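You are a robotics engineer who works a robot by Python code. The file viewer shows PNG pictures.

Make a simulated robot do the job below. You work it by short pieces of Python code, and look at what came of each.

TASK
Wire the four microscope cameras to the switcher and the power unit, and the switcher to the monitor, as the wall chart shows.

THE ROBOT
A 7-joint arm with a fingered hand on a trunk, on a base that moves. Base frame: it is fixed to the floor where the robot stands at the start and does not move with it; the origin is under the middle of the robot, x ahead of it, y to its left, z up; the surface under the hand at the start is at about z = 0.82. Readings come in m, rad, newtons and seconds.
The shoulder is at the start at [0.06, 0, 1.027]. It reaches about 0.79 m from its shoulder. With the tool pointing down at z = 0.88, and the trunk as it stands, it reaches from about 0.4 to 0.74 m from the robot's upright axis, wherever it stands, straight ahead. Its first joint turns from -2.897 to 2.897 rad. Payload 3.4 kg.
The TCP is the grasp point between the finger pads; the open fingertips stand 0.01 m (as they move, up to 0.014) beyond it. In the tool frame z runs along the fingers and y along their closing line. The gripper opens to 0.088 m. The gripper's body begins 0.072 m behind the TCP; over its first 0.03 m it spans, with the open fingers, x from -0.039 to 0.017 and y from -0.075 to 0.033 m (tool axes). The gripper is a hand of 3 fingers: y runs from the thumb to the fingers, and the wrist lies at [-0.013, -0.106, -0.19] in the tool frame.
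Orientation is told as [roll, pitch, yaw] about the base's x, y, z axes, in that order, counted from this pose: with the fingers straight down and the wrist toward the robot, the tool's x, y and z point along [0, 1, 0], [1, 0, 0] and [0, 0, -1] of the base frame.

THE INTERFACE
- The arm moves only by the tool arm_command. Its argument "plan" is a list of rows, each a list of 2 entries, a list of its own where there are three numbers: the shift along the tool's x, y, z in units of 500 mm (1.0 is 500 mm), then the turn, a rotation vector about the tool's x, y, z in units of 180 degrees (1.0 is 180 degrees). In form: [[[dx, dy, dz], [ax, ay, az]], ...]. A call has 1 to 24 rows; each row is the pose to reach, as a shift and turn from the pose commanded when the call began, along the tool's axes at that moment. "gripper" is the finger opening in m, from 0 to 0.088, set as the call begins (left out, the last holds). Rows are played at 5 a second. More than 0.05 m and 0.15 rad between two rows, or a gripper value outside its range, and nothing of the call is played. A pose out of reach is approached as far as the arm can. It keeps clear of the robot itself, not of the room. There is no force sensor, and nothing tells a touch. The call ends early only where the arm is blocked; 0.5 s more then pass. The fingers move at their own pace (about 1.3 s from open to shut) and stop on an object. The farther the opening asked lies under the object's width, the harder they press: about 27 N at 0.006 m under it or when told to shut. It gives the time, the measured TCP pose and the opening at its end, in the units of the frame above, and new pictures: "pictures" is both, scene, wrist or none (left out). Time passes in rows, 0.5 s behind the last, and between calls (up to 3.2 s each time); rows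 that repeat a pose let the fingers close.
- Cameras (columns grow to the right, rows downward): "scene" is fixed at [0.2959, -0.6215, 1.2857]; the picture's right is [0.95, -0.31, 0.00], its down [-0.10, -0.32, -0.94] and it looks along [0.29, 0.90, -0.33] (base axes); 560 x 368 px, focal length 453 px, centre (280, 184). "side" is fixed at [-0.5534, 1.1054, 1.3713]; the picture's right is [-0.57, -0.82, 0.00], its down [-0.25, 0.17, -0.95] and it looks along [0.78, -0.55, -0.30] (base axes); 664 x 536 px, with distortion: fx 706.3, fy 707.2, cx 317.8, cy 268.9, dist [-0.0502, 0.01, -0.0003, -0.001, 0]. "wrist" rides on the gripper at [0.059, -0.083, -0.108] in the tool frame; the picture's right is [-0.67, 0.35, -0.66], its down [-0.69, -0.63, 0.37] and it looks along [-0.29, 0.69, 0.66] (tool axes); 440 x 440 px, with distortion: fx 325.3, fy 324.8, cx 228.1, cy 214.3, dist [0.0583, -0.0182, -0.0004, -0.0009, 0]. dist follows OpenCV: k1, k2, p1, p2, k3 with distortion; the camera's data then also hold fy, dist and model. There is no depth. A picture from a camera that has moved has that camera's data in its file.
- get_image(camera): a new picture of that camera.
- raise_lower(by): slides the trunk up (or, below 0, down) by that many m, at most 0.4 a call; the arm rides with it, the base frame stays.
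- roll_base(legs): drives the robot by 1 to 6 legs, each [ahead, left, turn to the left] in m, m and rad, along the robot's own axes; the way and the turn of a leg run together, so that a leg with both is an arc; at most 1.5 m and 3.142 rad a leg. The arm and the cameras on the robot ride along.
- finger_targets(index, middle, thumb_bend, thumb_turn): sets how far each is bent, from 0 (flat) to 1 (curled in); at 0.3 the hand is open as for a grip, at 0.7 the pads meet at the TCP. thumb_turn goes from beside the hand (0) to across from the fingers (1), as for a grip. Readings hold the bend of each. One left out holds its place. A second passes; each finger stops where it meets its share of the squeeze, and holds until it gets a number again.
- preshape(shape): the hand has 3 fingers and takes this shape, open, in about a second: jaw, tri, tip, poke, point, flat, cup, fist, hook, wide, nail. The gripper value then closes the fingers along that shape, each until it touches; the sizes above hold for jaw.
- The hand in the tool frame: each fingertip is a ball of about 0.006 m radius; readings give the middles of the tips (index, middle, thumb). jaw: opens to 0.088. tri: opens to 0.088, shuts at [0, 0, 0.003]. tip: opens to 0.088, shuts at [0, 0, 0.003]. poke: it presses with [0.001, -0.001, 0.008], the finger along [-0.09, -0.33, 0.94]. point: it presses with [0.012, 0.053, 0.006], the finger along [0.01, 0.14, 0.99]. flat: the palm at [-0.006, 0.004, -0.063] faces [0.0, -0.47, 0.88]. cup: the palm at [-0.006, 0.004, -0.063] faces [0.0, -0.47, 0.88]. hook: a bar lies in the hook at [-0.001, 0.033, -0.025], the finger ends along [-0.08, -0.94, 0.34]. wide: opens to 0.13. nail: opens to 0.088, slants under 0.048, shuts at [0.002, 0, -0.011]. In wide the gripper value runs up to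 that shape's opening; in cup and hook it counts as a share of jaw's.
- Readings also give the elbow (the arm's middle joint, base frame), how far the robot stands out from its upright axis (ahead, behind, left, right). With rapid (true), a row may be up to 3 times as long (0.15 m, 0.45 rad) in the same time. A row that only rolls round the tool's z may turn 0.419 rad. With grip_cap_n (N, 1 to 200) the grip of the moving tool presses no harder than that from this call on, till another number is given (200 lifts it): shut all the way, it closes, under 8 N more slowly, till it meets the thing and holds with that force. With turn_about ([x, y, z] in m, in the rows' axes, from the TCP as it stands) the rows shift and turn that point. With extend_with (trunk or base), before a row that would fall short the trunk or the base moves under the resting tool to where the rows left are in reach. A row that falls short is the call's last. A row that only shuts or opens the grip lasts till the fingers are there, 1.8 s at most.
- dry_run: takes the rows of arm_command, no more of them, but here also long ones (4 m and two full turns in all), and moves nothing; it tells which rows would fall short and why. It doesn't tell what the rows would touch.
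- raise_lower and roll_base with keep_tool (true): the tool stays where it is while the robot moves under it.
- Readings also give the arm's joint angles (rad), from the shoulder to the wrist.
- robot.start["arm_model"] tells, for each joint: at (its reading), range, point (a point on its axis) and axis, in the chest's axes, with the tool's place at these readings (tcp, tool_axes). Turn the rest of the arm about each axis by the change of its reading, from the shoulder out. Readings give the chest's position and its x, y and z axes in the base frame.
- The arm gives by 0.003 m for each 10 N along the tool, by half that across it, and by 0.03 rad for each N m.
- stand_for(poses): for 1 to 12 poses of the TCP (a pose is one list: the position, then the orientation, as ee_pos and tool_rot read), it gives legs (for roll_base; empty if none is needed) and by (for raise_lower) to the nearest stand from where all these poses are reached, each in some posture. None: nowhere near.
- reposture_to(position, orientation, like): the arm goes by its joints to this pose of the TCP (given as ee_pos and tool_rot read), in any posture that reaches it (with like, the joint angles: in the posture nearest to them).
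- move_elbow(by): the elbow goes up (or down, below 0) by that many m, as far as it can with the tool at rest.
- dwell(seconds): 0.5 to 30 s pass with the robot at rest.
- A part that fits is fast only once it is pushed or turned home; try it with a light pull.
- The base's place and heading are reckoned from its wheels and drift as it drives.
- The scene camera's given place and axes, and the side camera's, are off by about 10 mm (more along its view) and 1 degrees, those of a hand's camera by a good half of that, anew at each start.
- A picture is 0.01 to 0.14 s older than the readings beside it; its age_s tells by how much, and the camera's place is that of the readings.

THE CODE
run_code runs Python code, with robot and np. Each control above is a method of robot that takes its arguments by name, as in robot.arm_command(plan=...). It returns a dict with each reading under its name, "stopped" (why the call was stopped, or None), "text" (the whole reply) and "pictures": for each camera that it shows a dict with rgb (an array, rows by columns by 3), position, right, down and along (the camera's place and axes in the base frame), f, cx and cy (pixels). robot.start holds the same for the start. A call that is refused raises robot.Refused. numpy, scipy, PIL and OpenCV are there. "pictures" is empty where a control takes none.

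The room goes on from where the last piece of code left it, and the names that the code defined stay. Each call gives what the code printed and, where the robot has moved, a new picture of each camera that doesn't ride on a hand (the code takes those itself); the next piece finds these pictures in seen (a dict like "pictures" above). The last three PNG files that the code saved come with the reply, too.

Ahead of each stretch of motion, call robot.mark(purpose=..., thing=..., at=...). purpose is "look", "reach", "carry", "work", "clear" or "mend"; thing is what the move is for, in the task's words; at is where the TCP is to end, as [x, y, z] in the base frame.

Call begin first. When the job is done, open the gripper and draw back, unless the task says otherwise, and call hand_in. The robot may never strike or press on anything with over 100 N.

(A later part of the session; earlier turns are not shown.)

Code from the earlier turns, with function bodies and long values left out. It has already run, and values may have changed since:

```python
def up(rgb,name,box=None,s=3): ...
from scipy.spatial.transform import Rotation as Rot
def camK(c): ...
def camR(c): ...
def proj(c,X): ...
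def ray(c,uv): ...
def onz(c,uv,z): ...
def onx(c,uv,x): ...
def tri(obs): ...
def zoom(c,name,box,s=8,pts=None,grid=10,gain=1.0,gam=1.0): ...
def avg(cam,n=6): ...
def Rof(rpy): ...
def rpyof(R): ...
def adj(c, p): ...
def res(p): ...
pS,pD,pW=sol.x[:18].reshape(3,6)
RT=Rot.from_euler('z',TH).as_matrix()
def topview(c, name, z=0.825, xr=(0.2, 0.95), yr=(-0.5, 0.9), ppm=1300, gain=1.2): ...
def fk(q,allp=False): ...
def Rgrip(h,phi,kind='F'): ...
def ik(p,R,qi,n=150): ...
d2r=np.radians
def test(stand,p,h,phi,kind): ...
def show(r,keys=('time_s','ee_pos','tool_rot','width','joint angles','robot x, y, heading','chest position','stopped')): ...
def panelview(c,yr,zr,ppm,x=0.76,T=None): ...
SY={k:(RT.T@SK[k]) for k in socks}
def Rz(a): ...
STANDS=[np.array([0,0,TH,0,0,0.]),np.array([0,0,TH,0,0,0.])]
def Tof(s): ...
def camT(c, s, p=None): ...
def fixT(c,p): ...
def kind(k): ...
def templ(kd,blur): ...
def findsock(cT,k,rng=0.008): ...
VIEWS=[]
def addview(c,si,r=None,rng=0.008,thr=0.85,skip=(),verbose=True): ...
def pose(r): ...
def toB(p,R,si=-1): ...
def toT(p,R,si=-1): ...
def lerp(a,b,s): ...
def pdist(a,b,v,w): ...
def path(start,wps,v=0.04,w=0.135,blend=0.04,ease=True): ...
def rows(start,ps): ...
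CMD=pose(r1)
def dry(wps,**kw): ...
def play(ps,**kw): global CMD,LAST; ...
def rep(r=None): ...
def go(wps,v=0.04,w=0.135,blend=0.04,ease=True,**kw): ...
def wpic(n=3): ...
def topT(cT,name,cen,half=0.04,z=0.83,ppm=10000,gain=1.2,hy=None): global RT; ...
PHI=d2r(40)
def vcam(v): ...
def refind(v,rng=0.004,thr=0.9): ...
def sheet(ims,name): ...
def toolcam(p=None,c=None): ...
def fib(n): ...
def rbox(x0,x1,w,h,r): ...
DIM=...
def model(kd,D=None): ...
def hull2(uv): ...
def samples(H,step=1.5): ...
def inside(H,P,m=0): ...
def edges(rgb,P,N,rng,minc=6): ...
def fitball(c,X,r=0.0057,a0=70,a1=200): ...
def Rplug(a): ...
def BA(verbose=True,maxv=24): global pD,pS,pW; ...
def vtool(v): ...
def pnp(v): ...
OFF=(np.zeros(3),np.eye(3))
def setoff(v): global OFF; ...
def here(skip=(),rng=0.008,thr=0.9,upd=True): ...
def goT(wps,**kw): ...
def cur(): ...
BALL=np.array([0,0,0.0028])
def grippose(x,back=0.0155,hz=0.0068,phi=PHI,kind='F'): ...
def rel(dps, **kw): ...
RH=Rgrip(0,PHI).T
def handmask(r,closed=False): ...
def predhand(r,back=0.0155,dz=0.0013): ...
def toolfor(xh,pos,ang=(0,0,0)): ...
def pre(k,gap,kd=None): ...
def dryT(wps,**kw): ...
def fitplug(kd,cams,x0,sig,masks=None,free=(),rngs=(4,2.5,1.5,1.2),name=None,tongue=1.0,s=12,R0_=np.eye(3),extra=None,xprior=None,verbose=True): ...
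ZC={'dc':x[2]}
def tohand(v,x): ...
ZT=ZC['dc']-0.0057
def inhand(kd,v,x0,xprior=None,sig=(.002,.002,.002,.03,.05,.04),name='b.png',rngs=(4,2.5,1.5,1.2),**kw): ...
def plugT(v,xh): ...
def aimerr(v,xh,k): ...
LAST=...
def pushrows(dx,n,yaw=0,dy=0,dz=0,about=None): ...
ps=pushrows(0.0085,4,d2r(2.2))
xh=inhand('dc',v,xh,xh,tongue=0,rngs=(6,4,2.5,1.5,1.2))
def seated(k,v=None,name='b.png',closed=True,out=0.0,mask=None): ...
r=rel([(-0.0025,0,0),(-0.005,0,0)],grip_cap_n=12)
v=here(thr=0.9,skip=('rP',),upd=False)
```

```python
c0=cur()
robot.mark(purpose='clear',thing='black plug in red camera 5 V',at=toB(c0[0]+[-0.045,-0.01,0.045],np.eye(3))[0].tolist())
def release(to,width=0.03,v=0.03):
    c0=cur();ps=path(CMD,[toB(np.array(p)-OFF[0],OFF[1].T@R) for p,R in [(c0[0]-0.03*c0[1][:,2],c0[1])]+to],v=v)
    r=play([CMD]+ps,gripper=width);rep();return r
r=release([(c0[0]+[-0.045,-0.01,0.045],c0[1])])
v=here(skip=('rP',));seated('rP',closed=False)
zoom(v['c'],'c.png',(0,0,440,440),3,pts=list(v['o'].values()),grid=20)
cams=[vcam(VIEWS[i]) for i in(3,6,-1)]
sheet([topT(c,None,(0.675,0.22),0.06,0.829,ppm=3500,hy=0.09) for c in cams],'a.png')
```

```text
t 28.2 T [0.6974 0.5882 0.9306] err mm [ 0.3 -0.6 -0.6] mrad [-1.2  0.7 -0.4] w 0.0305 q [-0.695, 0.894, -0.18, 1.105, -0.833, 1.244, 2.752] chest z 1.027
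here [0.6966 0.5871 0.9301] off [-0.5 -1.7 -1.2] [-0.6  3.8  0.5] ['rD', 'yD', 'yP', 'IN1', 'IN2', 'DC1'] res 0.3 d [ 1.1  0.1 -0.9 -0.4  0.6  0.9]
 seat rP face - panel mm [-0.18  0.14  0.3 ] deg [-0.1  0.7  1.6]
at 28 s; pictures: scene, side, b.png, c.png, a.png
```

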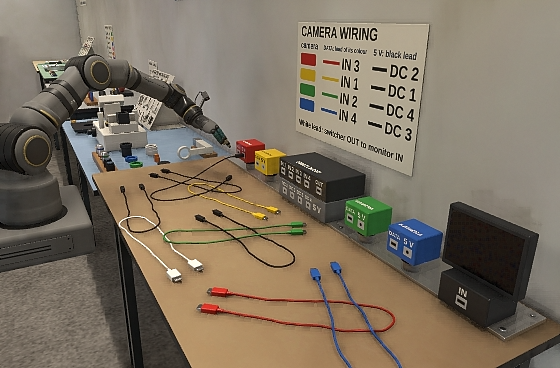

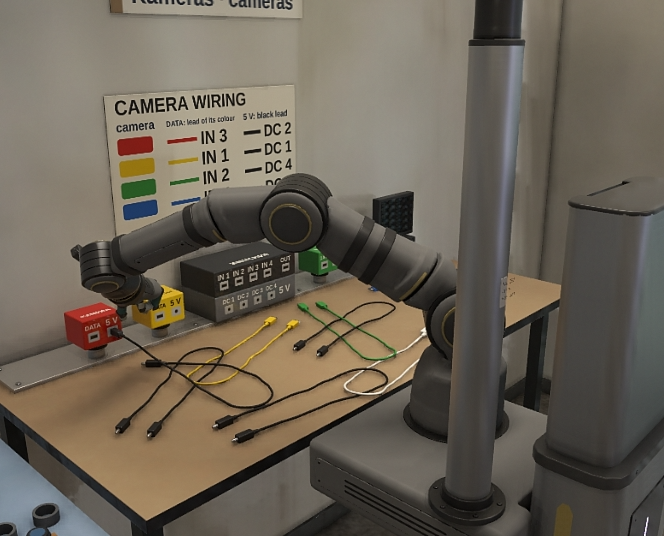

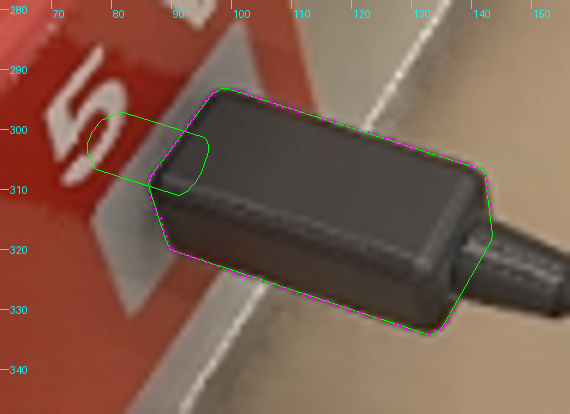

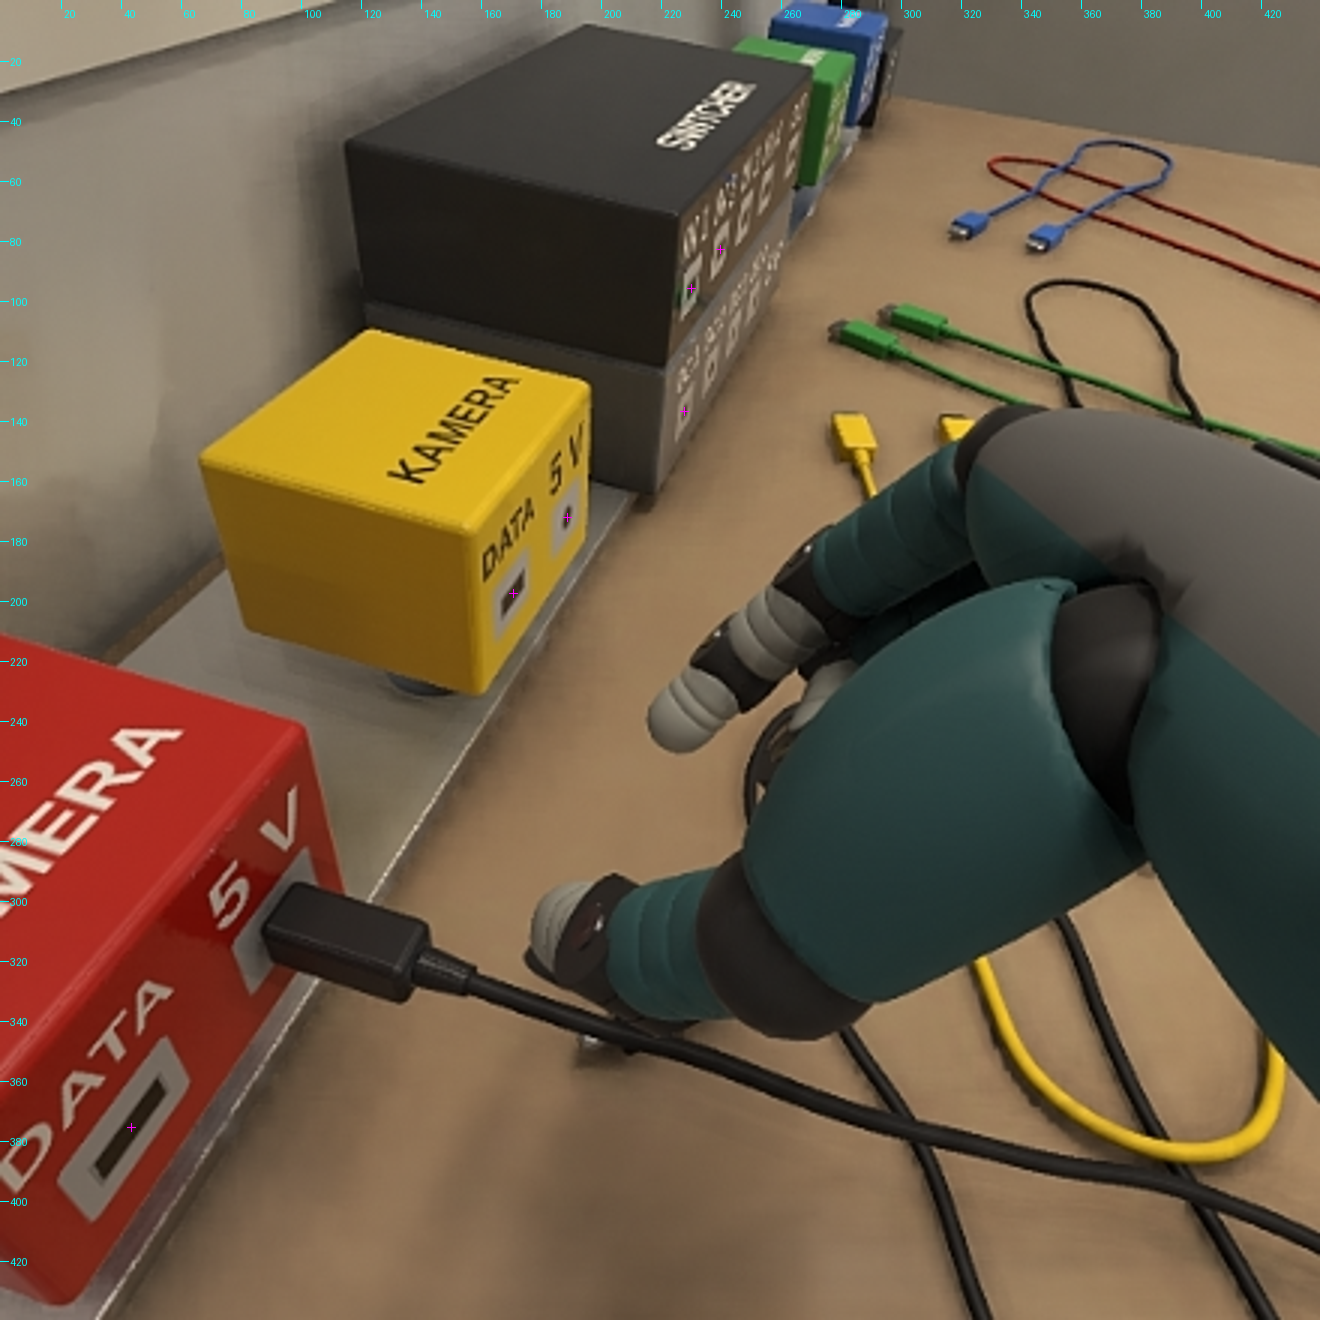

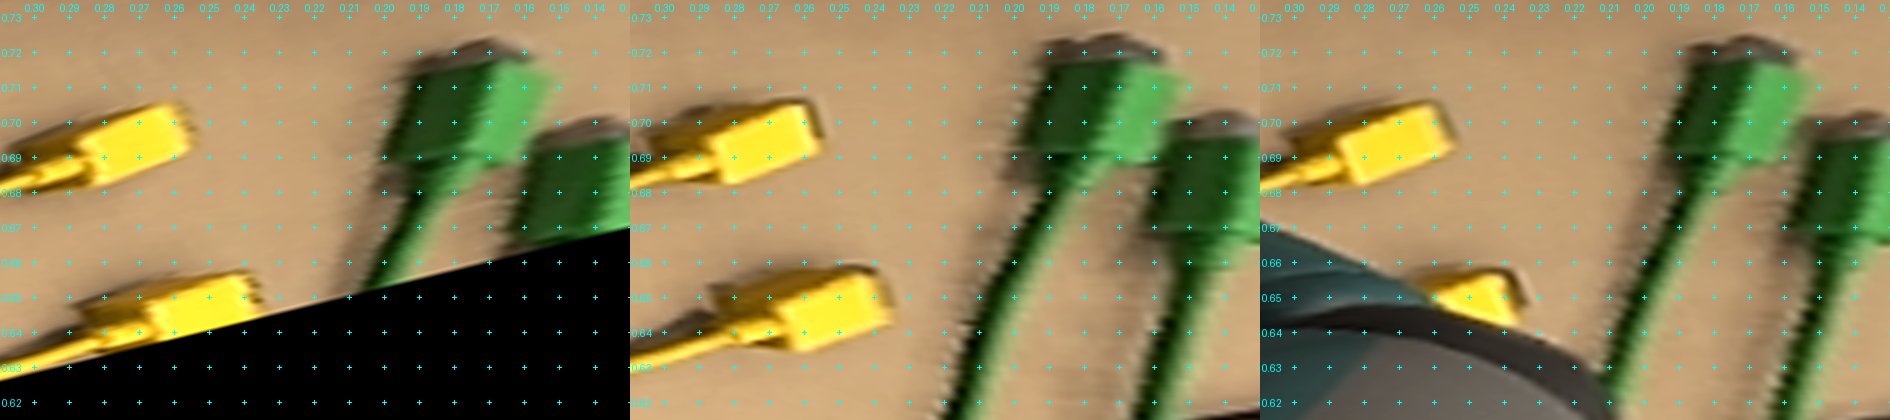

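```python
vs=[VIEWS[i] for i in(0,1,3,6,-1)]
xG1,_=fitplug('usb',[vcam(v) for v in vs if v is not VIEWS[1]],[.716,.162,ZT+.0045,d2r(-20),0,0],[.004,.004,.002,.1,.002,.002],free=('L','W','H','tl','tw'),name='a.png',rngs=(3,2,1.5,1.2))
D_=dict(zip(('L','W','H'),xG1[6:9]));DIM['usb'].update(D_)
xY1,_=fitplug('usb',[vcam(VIEWS[i]) for i in(3,6,-1)],[.698,.26,xG1[2],d2r(-68),0,0],[.004,.004,.0003,.1,.002,.002],name='b.png',rngs=(3,2,1.5,1.2))
xY2,_=fitplug('usb',[vcam(VIEWS[6])],[.650,.241,xG1[2],d2r(-70),0,0],[.004,.004,.0003,.1,.002,.002],rngs=(3,2,1.5,1.2))
print(ZT)
for h in(0,-20,-35,-50):
    print(h,end=' ');dryT([((0.67,0.40,0.91),Rgrip(d2r(h/2),PHI)),((0.68,0.28,0.87),Rgrip(d2r(h),PHI)),((0.69,0.28,0.83),Rgrip(d2r(h),PHI))])
```

```text
plug [0.7153 0.1612 0.8253] deg [-22.6   0.    0. ] {'L': 26.89, 'W': 15.89, 'H': 9.6, 'tl': 8.68, 'tw': 12.03} sd [0.17 0.18 0.08] [0.7 0.1 0.1] n 255 med px 0.13
plug [0.6984 0.26   0.8251] deg [-70.5  -0.   -0. ] {} sd [0.18 0.59 0.25] [0.6 0.1 0.1] n 148 med px 0.18
plug [0.6499 0.2411 0.8252] deg [-71.2   0.   -0. ] {} sd [0.25 0.79 0.29] [1.  0.1 0.1] n 62 med px 0.14
0.8207375274855122
0 10 every row is in reach
fingertips at the last pose, as now bent (base frame): [[0.633, 0.385, 0.829], [0.596, 0.402, 0.857], [0.625, 0.427, 0.829]]
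-20 10 every row is in reach
fingertips at the last pose, as now bent (base frame): [[0.626, 0.384, 0.829], [0.597, 0.413, 0.857], [0.633, 0.426, 0.829]]
-35 10 every row is in reach
fingertips at the last pose, as now bent (base frame): [[0.62, 0.385, 0.829], [0.6, 0.42, 0.857], [0.638, 0.424, 0.829]]
-50 10 every row is in reach
fingertips at the last pose, as now bent (base frame): [[0.615, 0.387, 0.829], [0.605, 0.427, 0.857], [0.643, 0.421, 0.829]]
at 28 s; pictures: scene, side, b.png
```

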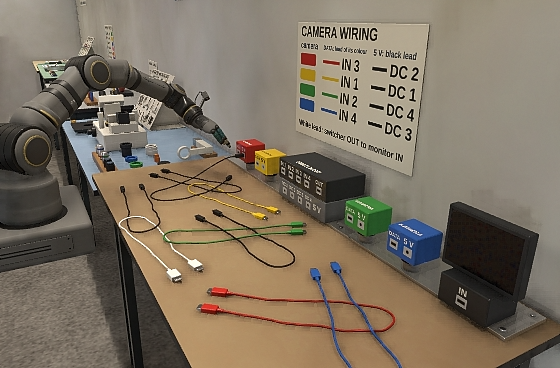

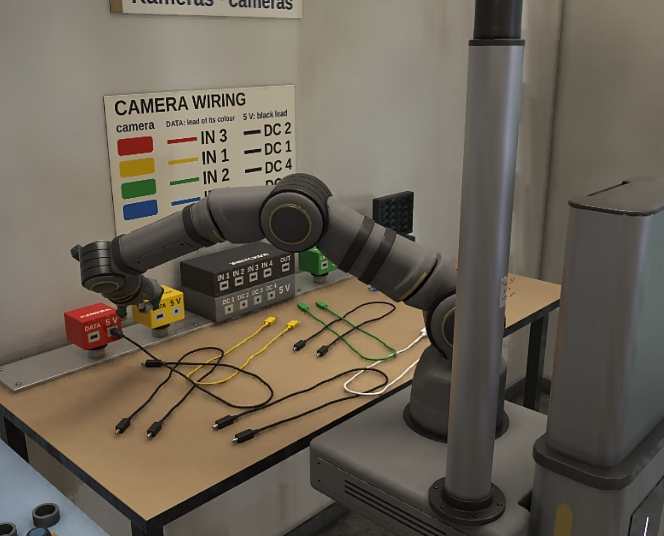

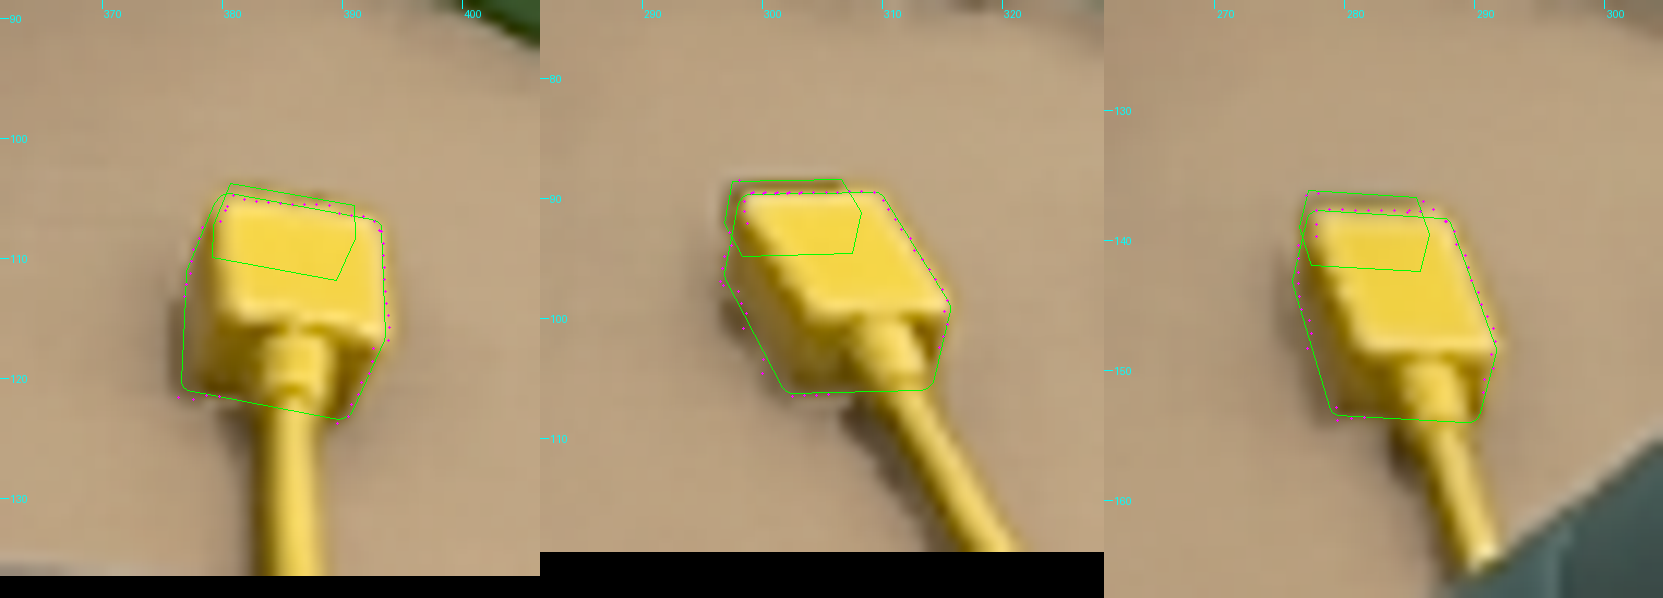

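```python
DIM['usb'].update(L=.0268,W=.0156,H=.0095,tl=.009,tw=.012);ZC['usb']=0.8253
def setphi(deg):
    global PHI,RH
    PHI=d2r(deg);RH=Rgrip(0,PHI).T
def grippose(x,back=0.0155,hz=0.0066,h=None):
    R=Rgrip(x[3] if h is None else h,PHI);f=np.array([np.cos(x[3]),np.sin(x[3]),0]);b=np.r_[x[:2],ZT+hz]-back*f
    return b-R@BALL,R
setphi(45)
G=grippose(xY1,0.0145,h=d2r(-46))
wps=[((0.67,0.42,0.915),Rgrip(d2r(-15),d2r(43))),(G[0]+[-0.012,0,0.035],G[1])]
dryT(wps+[G])
robot.mark(purpose='reach',thing='yellow lead',at=toB(*G)[0].tolist())
r=goT(wps,gripper=0.034)
v=here(skip=('rP',))
x,_=fitplug('usb',[vcam(v)],xY1,[.003,.003,.0002,.1,.002,.002],[handmask(r)],name='b.png')
zoom(v['c'],'a.png',(0,0,440,440),3,pts=list(v['o'].values()),grid=20)
```

```text
10 every row is in reach
fingertips at the last pose, as now bent (base frame): [[0.62, 0.382, 0.828], [0.605, 0.422, 0.854], [0.645, 0.417, 0.828]]
t 30.6 T [0.681  0.2755 0.8656] err mm [ 0.3 -1.4  0.1] mrad [-3.   2.7  1.5] w 0.0337 q [-0.358, 1.075, -0.496, 1.152, -0.578, 1.183, 3.007] chest z 1.0273
here [0.6807 0.274  0.8635] off [-0.  -2.8 -2. ] [-3.3  0.7  1. ] ['DC2', 'DC3', 'DC4'] res 0.02 d [ 1.4 -0.  -0.2  0.7 -1.   0.6]
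plug [0.6988 0.2605 0.8252] deg [-68.8  -0.   -0. ] {} sd [0.06 0.15 0.2 ] [0.2 0.1 0.1] n 107 med px 0.09
at 31 s; pictures: scene, side, b.png, a.png
```

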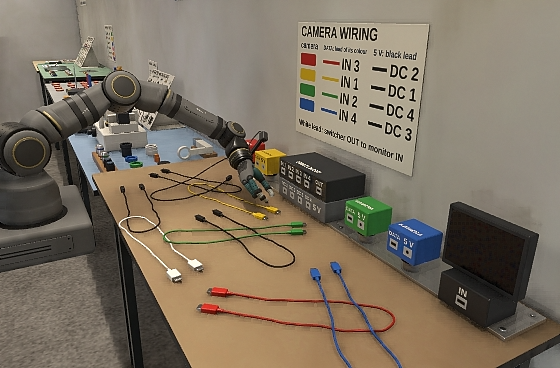

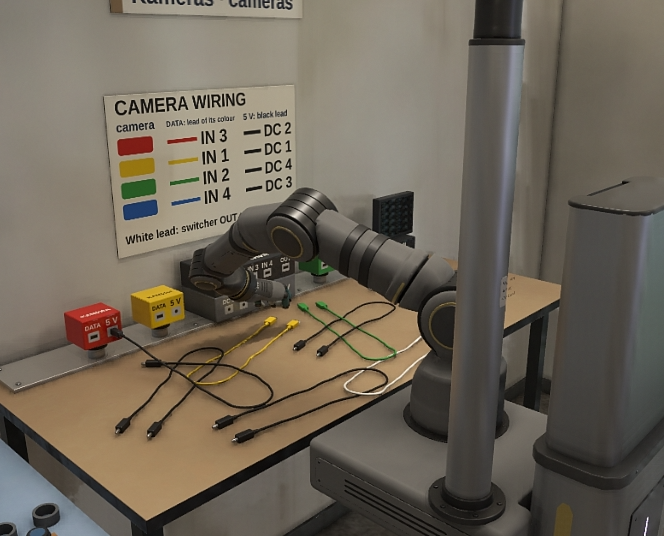

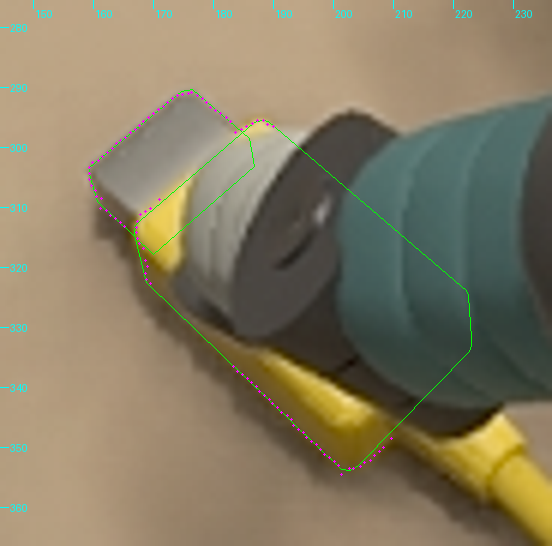

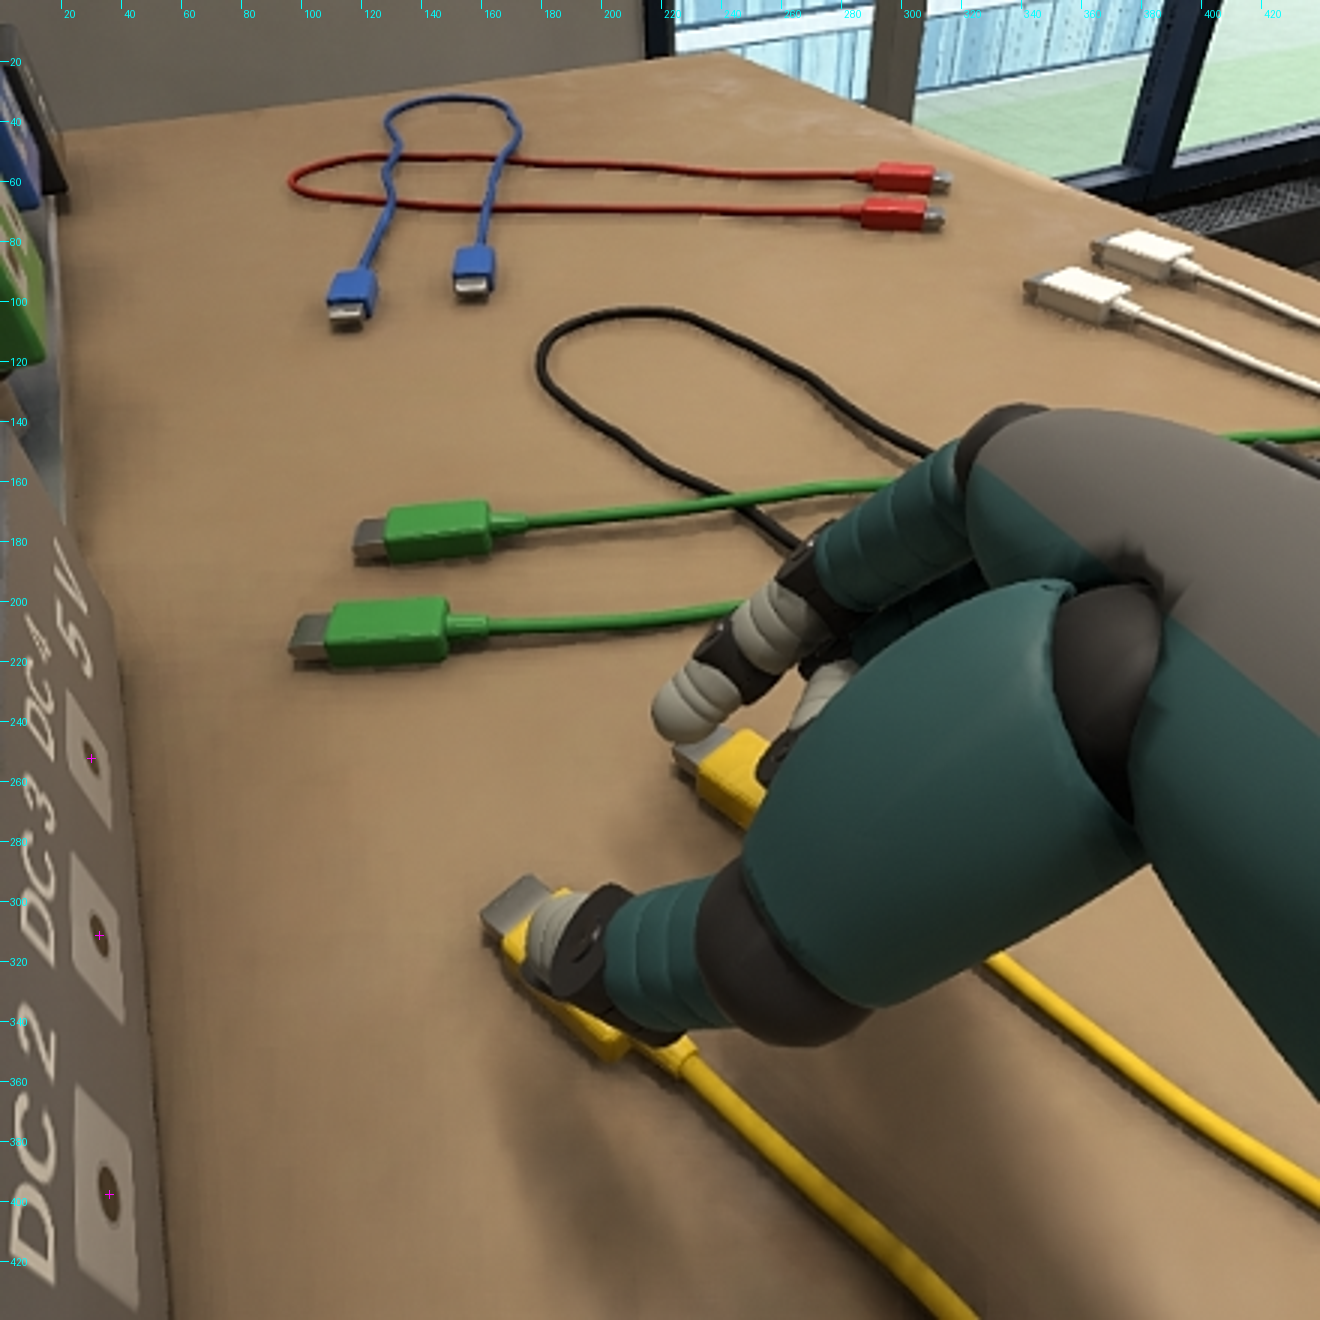

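```python
cT=vcam(v);sc=fixT(seen['scene'],pS);print(cT['position'])
pts=[cT['position'],cT['position']+[0.02,0,0],cT['position']+[0,0,-0.02],cT['position']+[0.012,0,-0.035],[.76,.357,.939]]
a=zoom(sc,None,(225,115,305,215),10,pts=proj(sc,pts))
dc=fixT(seen['side'],pD);b=zoom(dc,None,(180,205,300,325),8,pts=proj(dc,pts))
sheet([a,b],'a.png')
```

```text
[0.7146 0.3627 0.9808]
at 31 s; pictures: a.png
```

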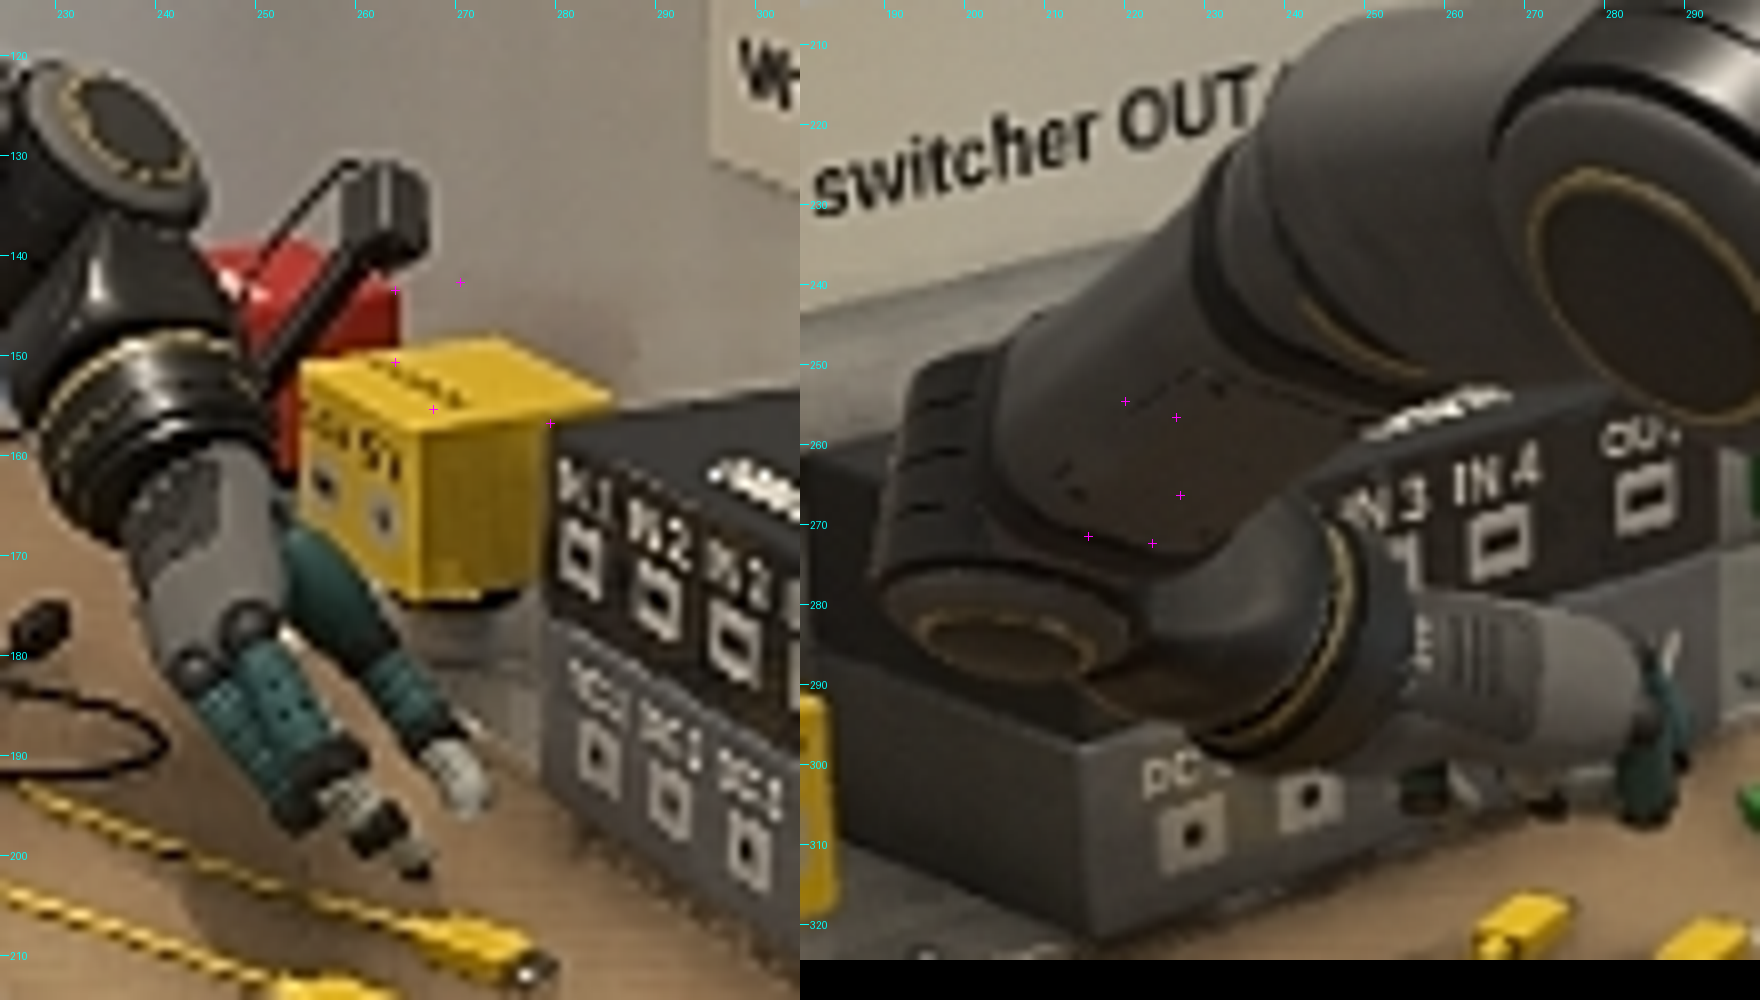

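```python
xY1=x
G=grippose(xY1,0.015,h=d2r(-54))
wps=[(G[0]+[-.002,0,0.015],G[1]),G];dryT(wps,v=0.018)
r=goT(wps,v=0.018)
OCC=['rP']
def atgrip(kd,x,name='b.png',free=()):
    v=here(skip=OCC)
    x2,_=fitplug(kd,[vcam(v)],x[:6],[.003,.003,.0002,.1,.002,.002],[handmask(LAST)],name=name,free=free)
    p,R=vtool(v);B=p+np.array(LAST['fingertips'])[[0,2]]@R.T
    print('balls in plug frame',((B-x2[:3])@Rplug(x2[3:6])*1e3).round(1).tolist(),'height',((B[:,2]-ZT)*1e3).round(1));return x2
x2=atgrip('usb',xY1,free=('L','W','H','tl','tw','th'))
```

```text
4 every row is in reach
fingertips at the last pose, as now bent (base frame): [[0.615, 0.384, 0.829], [0.607, 0.427, 0.855], [0.647, 0.418, 0.829]]
t 31.9 T [0.6926 0.2769 0.831 ] err mm [ 0.4 -2.  -0.3] mrad [-1.7 -0.7 -1.3] w 0.0337 q [-0.253, 1.33, -0.461, 0.749, -0.483, 1.412, 3.018] chest z 1.0273
here [0.6914 0.2759 0.8304] off [-0.8 -3.  -0.9] [ 0.  -0.9 -1.2] ['DC2', 'DC3'] res 0.01 d [ 0.1 -0.1 -0.5  0.3  0.   0.4]
plug [0.6985 0.2602 0.8252] deg [-68.9  -0.    0. ] {'L': 27.52, 'W': 15.63, 'H': 9.69, 'tl': 8.88, 'tw': 12.13, 'th': 4.09} sd [0.08 0.19 0.2 ] [0.2 0.1 0.1] n 188 med px 0.08
balls in plug frame [[-9.3, -22.5, 2.5], [-21.0, 22.3, 2.6]] height [7. 7.]
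at 32 s; pictures: scene, side, b.png
```

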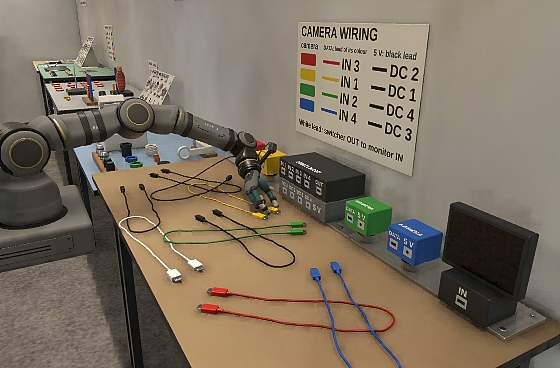

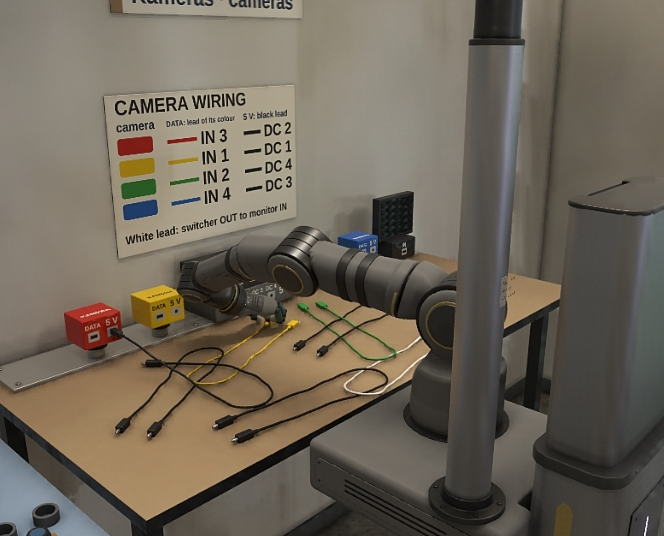

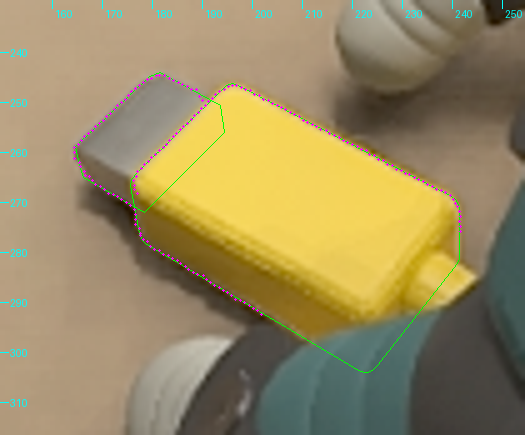

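```python
DIM['usb'].update(L=.0274,W=.0156,H=.0096,tl=.009,tw=.0121,th=.0042)
def closeon(kd,x2,dz=0,cap=8,name='b.png'):
    r=rel([(0,0,dz)]*3,gripper=0.0,grip_cap_n=cap);print(r['fingertips'],np.degrees(predhand(r)[3:]).round(1))
    v=here(skip=OCC);x0=tohand(v,x2);ft=np.array(r['fingertips']);m=(ft[0]+ft[2])/2
    Rp=RH@Rplug(x0[3:6]);x0[:3]+=Rp[:,1]*((m-x0[:3])@Rp[:,1])
    xh=inhand(kd,v,x0,sig=(.002,.002,.002,.12,.02,.04),rngs=(7,5,3,1.5,1.2),name=name)
    p,R=plugT(v,xh);print(' on table',p,'rest z',round(ZC[kd],4),np.degrees(Rot.from_matrix(R).as_euler('ZYX')).round(1));return xh
xh=closeon('usb',x2,-0.0008)
```

```text
t 33.7 T [0.6926 0.277  0.831 ] err mm [ 0.4 -1.9  0.5] mrad [-1.7 -0.7 -1.3] w 0.0141 q [-0.253, 1.328, -0.461, 0.752, -0.485, 1.41, 3.016] chest z 1.0272
[[0.0004, 0.0135, 0.0033], [-0.0065, -0.0031, -0.0448], [-0.0005, -0.0111, 0.0018]] [3.9 0.  1. ]
here [0.6914 0.2761 0.8305] off [-0.8 -2.7 -0. ] [-0.2 -0.4  0.5] ['DC2', 'DC3'] res 0.02 d [ 0.1 -0.2 -0.6  0.4  0.   0.3]
plug [0.0083 0.0031 0.0157] deg [-7.1 -0.2  0. ] {} sd [0.08 0.14 0.2 ] [0.3 0.4 1. ] n 135 med px 0.14
 balls in plug [[-13.0, -12.1, 3.2], [-17.7, 12.1, 3.7]]
 on table [0.6989 0.2606 0.8252] rest z 0.8253 [-61.2  -0.1   0.2]
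at 34 s; pictures: scene, side, b.png
```

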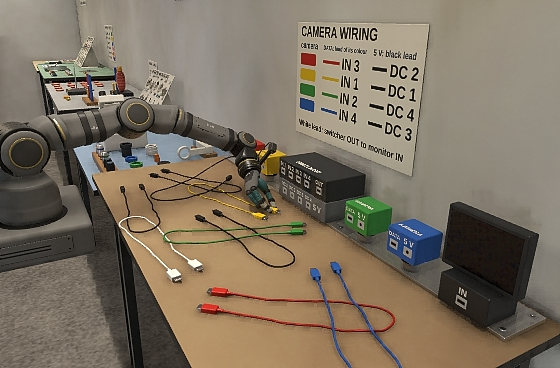

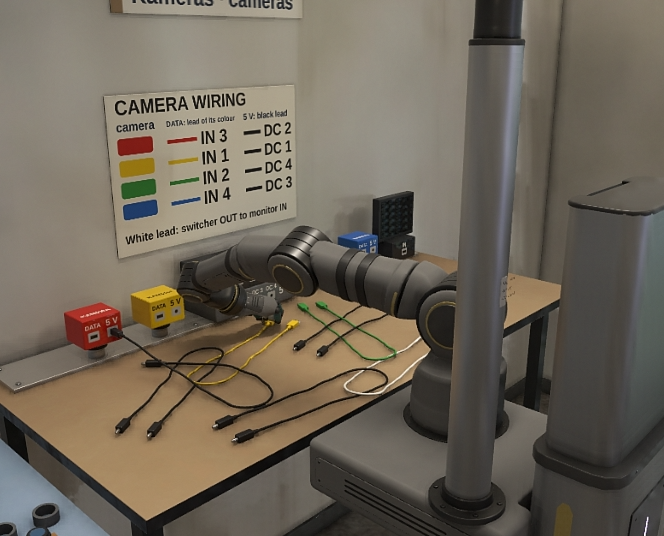

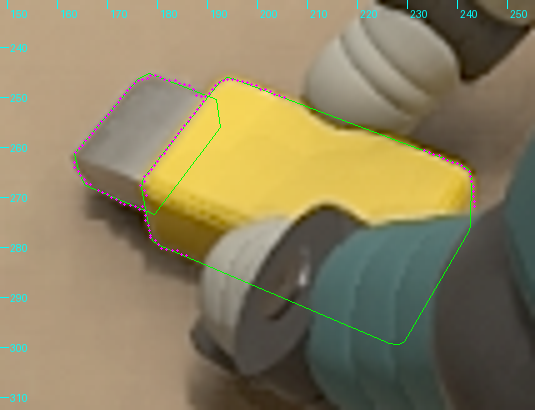

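```python
r=rel([(0,0,-0.001),(0,0,-0.002),(0,0,-0.002)],grip_cap_n=2);print(r['fingertips'])
v=here(skip=OCC)
xh=inhand('usb',v,xh,sig=(.002,.002,.002,.12,.02,.04),rngs=(7,5,3,1.5,1.2))
p,R=plugT(v,xh);print(' on table',p,np.degrees(Rot.from_matrix(R).as_euler('ZYX')).round(1))
```

```text
t 34.9 T [0.6925 0.2779 0.8305] err mm [ 0.3 -1.   2. ] mrad [-1.1 -1.5 -0.3] w 0.0136 q [-0.255, 1.33, -0.461, 0.752, -0.483, 1.408, 3.019] chest z 1.0273
[[0.0004, 0.0136, 0.0032], [-0.0065, -0.0031, -0.0448], [0.0009, -0.0116, 0.0025]]
here [0.6912 0.2763 0.8289] off [-1.  -2.6  0.4] [-3.1 -1.7  0.3] ['DC2', 'DC3'] res 0.04 d [ 0.7 -1.2 -0.5  0.6 -0.1 -0.7]
plug [0.0093 0.0031 0.0153] deg [-8.2 -0.   0.9] {} sd [0.07 0.14 0.2 ] [0.3 0.4 1. ] n 136 med px 0.15
 balls in plug [[-13.2, -12.5, 2.4], [-16.9, 12.4, 2.9]]
 on table [0.699  0.2604 0.8247] [-62.3  -0.1   1. ]
at 35 s; pictures: scene, side, b.png
```

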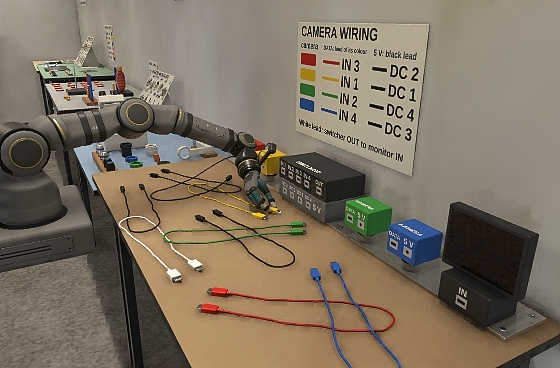

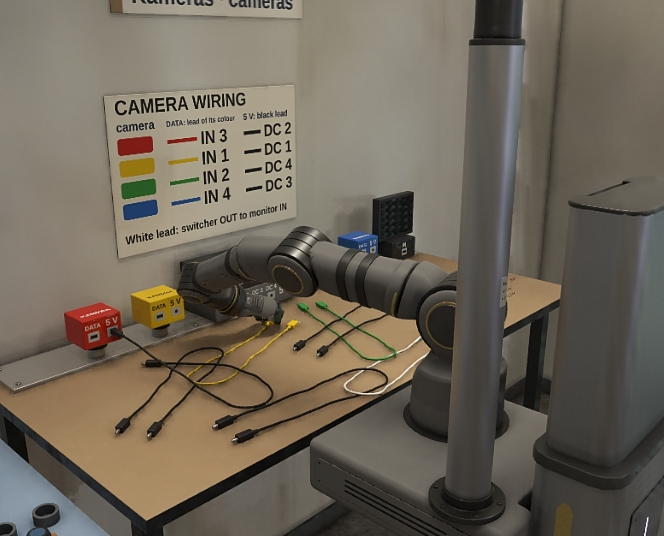

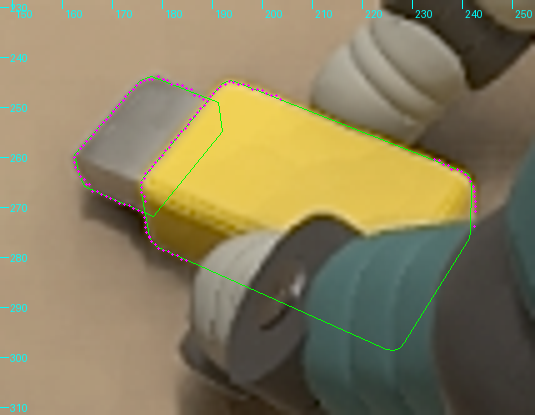

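```python
OFF=(np.array([-.0005,-.0024,-.001]),np.eye(3))
def carry(k,xh,via=(),gap=0.010,lift=0.04,v=0.035,w=0.12,cap=8,check=False,back=0.025):
    T1=toolfor(xh,pre(k,gap));c0=cur()
    wps=[(c0[0]+[-0.005,0,lift],lerp(c0,T1,0.05)[1])]+list(via)+[(T1[0]+[-back,0,0.004],T1[1]),T1]
    if check: return dryT(wps,v=v,w=w)
    robot.mark(purpose='carry',thing=NAME[k],at=toB(*T1)[0].tolist())
    r=goT(wps,v=v,w=w,grip_cap_n=cap);print(r['fingertips'],np.degrees(predhand(r)[3:]).round(1));return r
NAME=dict(rD='red lead to red camera DATA',yD='yellow lead to yellow camera DATA',gD='green lead to green camera DATA',bD='blue lead to blue camera DATA',
 rP='black lead to red camera 5 V',yP='black lead to yellow camera 5 V',gP='black lead to green camera 5 V',bP='black lead to blue camera 5 V',
 IN1='yellow lead to switcher IN 1',IN2='green lead to switcher IN 2',IN3='red lead to switcher IN 3',IN4='blue lead to switcher IN 4',OUT='white lead to switcher OUT',MON='white lead to monitor IN',
 DC1='black lead of the yellow camera to DC 1',DC2='black lead of the red camera to DC 2',DC3='black lead of the blue camera to DC 3',DC4='black lead of the green camera to DC 4')
via=[((0.66,0.39,0.89),Rgrip(d2r(-15),PHI))]
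carry('yD',xh,via,check=True)
r=carry('yD',xh,via)
def measure(k,xh,wide=True,skip=(),sig=(.002,.002,.002,.08,.05,.05),tongue=1,upd=True):
    v=here(skip=OCC+list(skip),thr=0.92,upd=upd)
    x=inhand(kind(k),v,xh,sig=sig,rngs=(7,5,3,1.5,1.2) if wide else (3,2,1.5,1.2),tongue=tongue);aimerr(v,x,k)
    zoom(v['c'],'a.png',(60,60,380,380),3.5,pts=list(v['o'].values()),grid=20,gam=0.8);return x
xh=measure('yD',xh)
```

```text
12 every row is in reach
fingertips at the last pose, as now bent (base frame): [[0.627, 0.613, 0.885], [0.584, 0.617, 0.914], [0.619, 0.638, 0.886]]
t 37.8 T [0.7251 0.4992 0.8869] err mm [ 1.2 -0.8 -0.6] mrad [-1.5  1.3 -6.4] w 0.0145 q [-0.995, 0.981, -0.869, 1.541, -0.483, 0.485, 2.651] chest z 1.0271
[[-0.0001, 0.0118, 0.0033], [-0.0068, -0.0026, -0.0482], [-0.0003, -0.0104, 0.0023]] [2.2 0.  1.5]
here [0.7246 0.498  0.8856] off [ 0.8 -1.9 -1.9] [-1.2 -0.6 -3.6] ['yD', 'yP', 'IN1', 'IN2', 'IN3', 'IN4', 'DC1', 'DC2', 'DC3', 'DC4'] res 0.14 d [ 1.6  0.3 -0.9  0.2 -0.2  0.2]
plug [0.0093 0.0012 0.0148] deg [-2.3 -1.3  2.7] {} sd [0.08 0.13 0.19] [0.4 0.5 1.1] n 136 med px 0.16
 balls in plug [[-14.3, -11.1, 2.4], [-16.0, 11.1, 1.9]]
 tip - socket mm [-9.38  3.15 -0.45] plug deg [ 5.7 -1.2  1.7]
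at 40 s; pictures: scene, side, b.png, a.png
```

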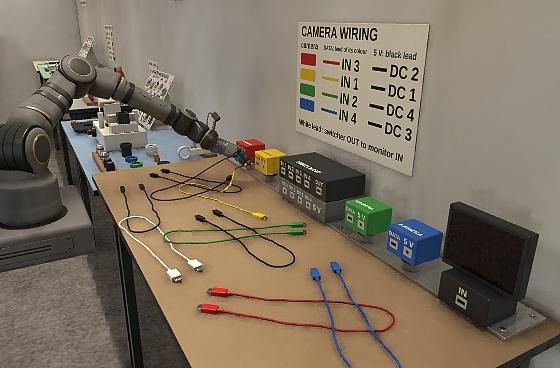

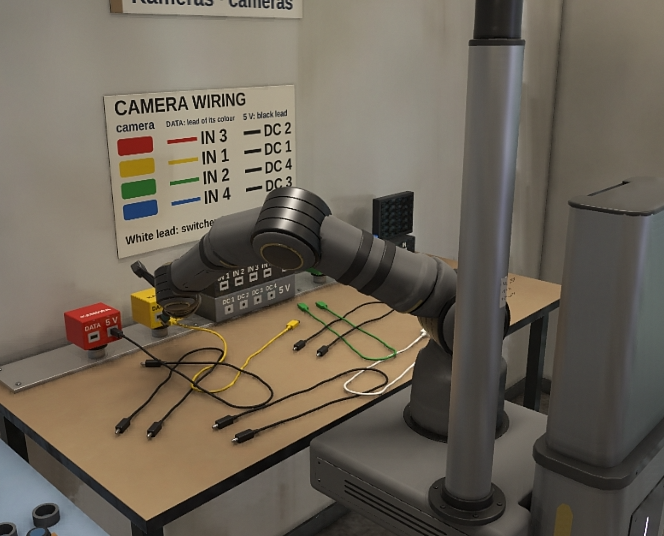

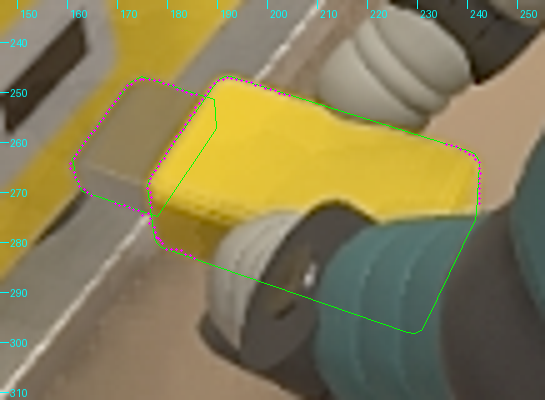

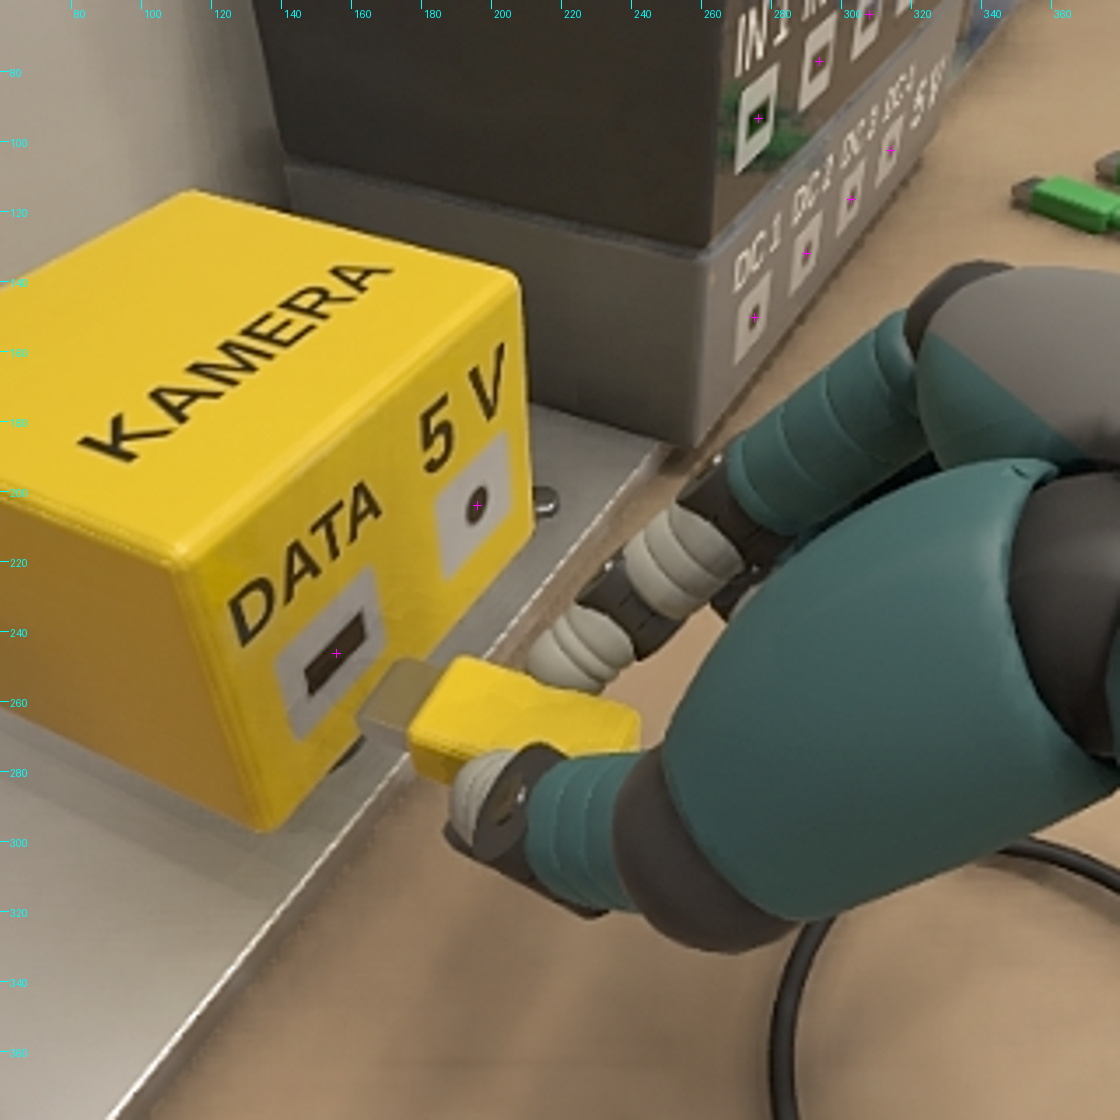

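```python
def lineup(k,xh,gap=0.002):
    robot.mark(purpose='work',thing='plug in: '+NAME[k],at=toB(*toolfor(xh,SY[k]))[0].tolist())
    r=goT([toolfor(xh,pre(k,gap))],v=0.005,w=0.05);print(r['fingertips'])
    return measure(k,xh,sig=(.002,.002,.002,.04,.04,.04))
xh=measure('yD',xh)
xh=lineup('yD',xh)
```

```text
here [0.7247 0.4979 0.8855] off [ 0.9 -2.1 -2. ] [-1.2 -0.7 -3.8] ['yD', 'yP', 'IN1', 'IN2', 'IN3', 'IN4', 'DC1', 'DC2', 'DC3', 'DC4'] res 0.13 d [ 1.6  0.3 -0.8  0.2 -0.2  0.4]
plug [0.0102 0.0002 0.0149] deg [ 1.6 -4.1  1.5] {} sd [0.11 0.17 0.24] [0.5 0.6 1.4] n 137 med px 0.14
 balls in plug [[-15.7, -11.1, 2.4], [-15.9, 11.1, 2.4]]
 tip - socket mm [-8.81  4.69  0.4 ] plug deg [ 9.6 -3.9  0.5]
t 47.2 T [0.7317 0.498  0.8899] err mm [ 1.  -1.7  1. ] mrad [ 0.4  3.5 -2.3] w 0.0129 q [-0.876, 1.035, -0.773, 1.29, -0.387, 0.794, 2.573] chest z 1.0271
[[0.001, 0.0121, 0.003], [-0.0068, -0.0026, -0.0482], [0.0015, -0.0124, 0.0031]]
here [0.731  0.4973 0.8878] off [ 0.4 -2.4 -1.1] [ 0.8  3.6 -2.4] ['yP', 'IN1', 'IN2', 'DC1'] res 0.21 d [ 0.6  0.1 -0.4 -0.1  0.2 -0.2]
plug [ 0.0109 -0.0005  0.014 ] deg [ 1.3 -5.1  0.9] {} sd [0.09 0.15 0.22] [0.4 0.6 1.2] n 139 med px 0.17
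 balls in plug [[-14.9, -12.2, 2.3], [-14.0, 12.3, 2.1]]
 tip - socket mm [-2.57  0.33  2.09] plug deg [-0.2 -0.8 -0.5]
at 47 s; pictures: scene, side, b.png, a.png
```

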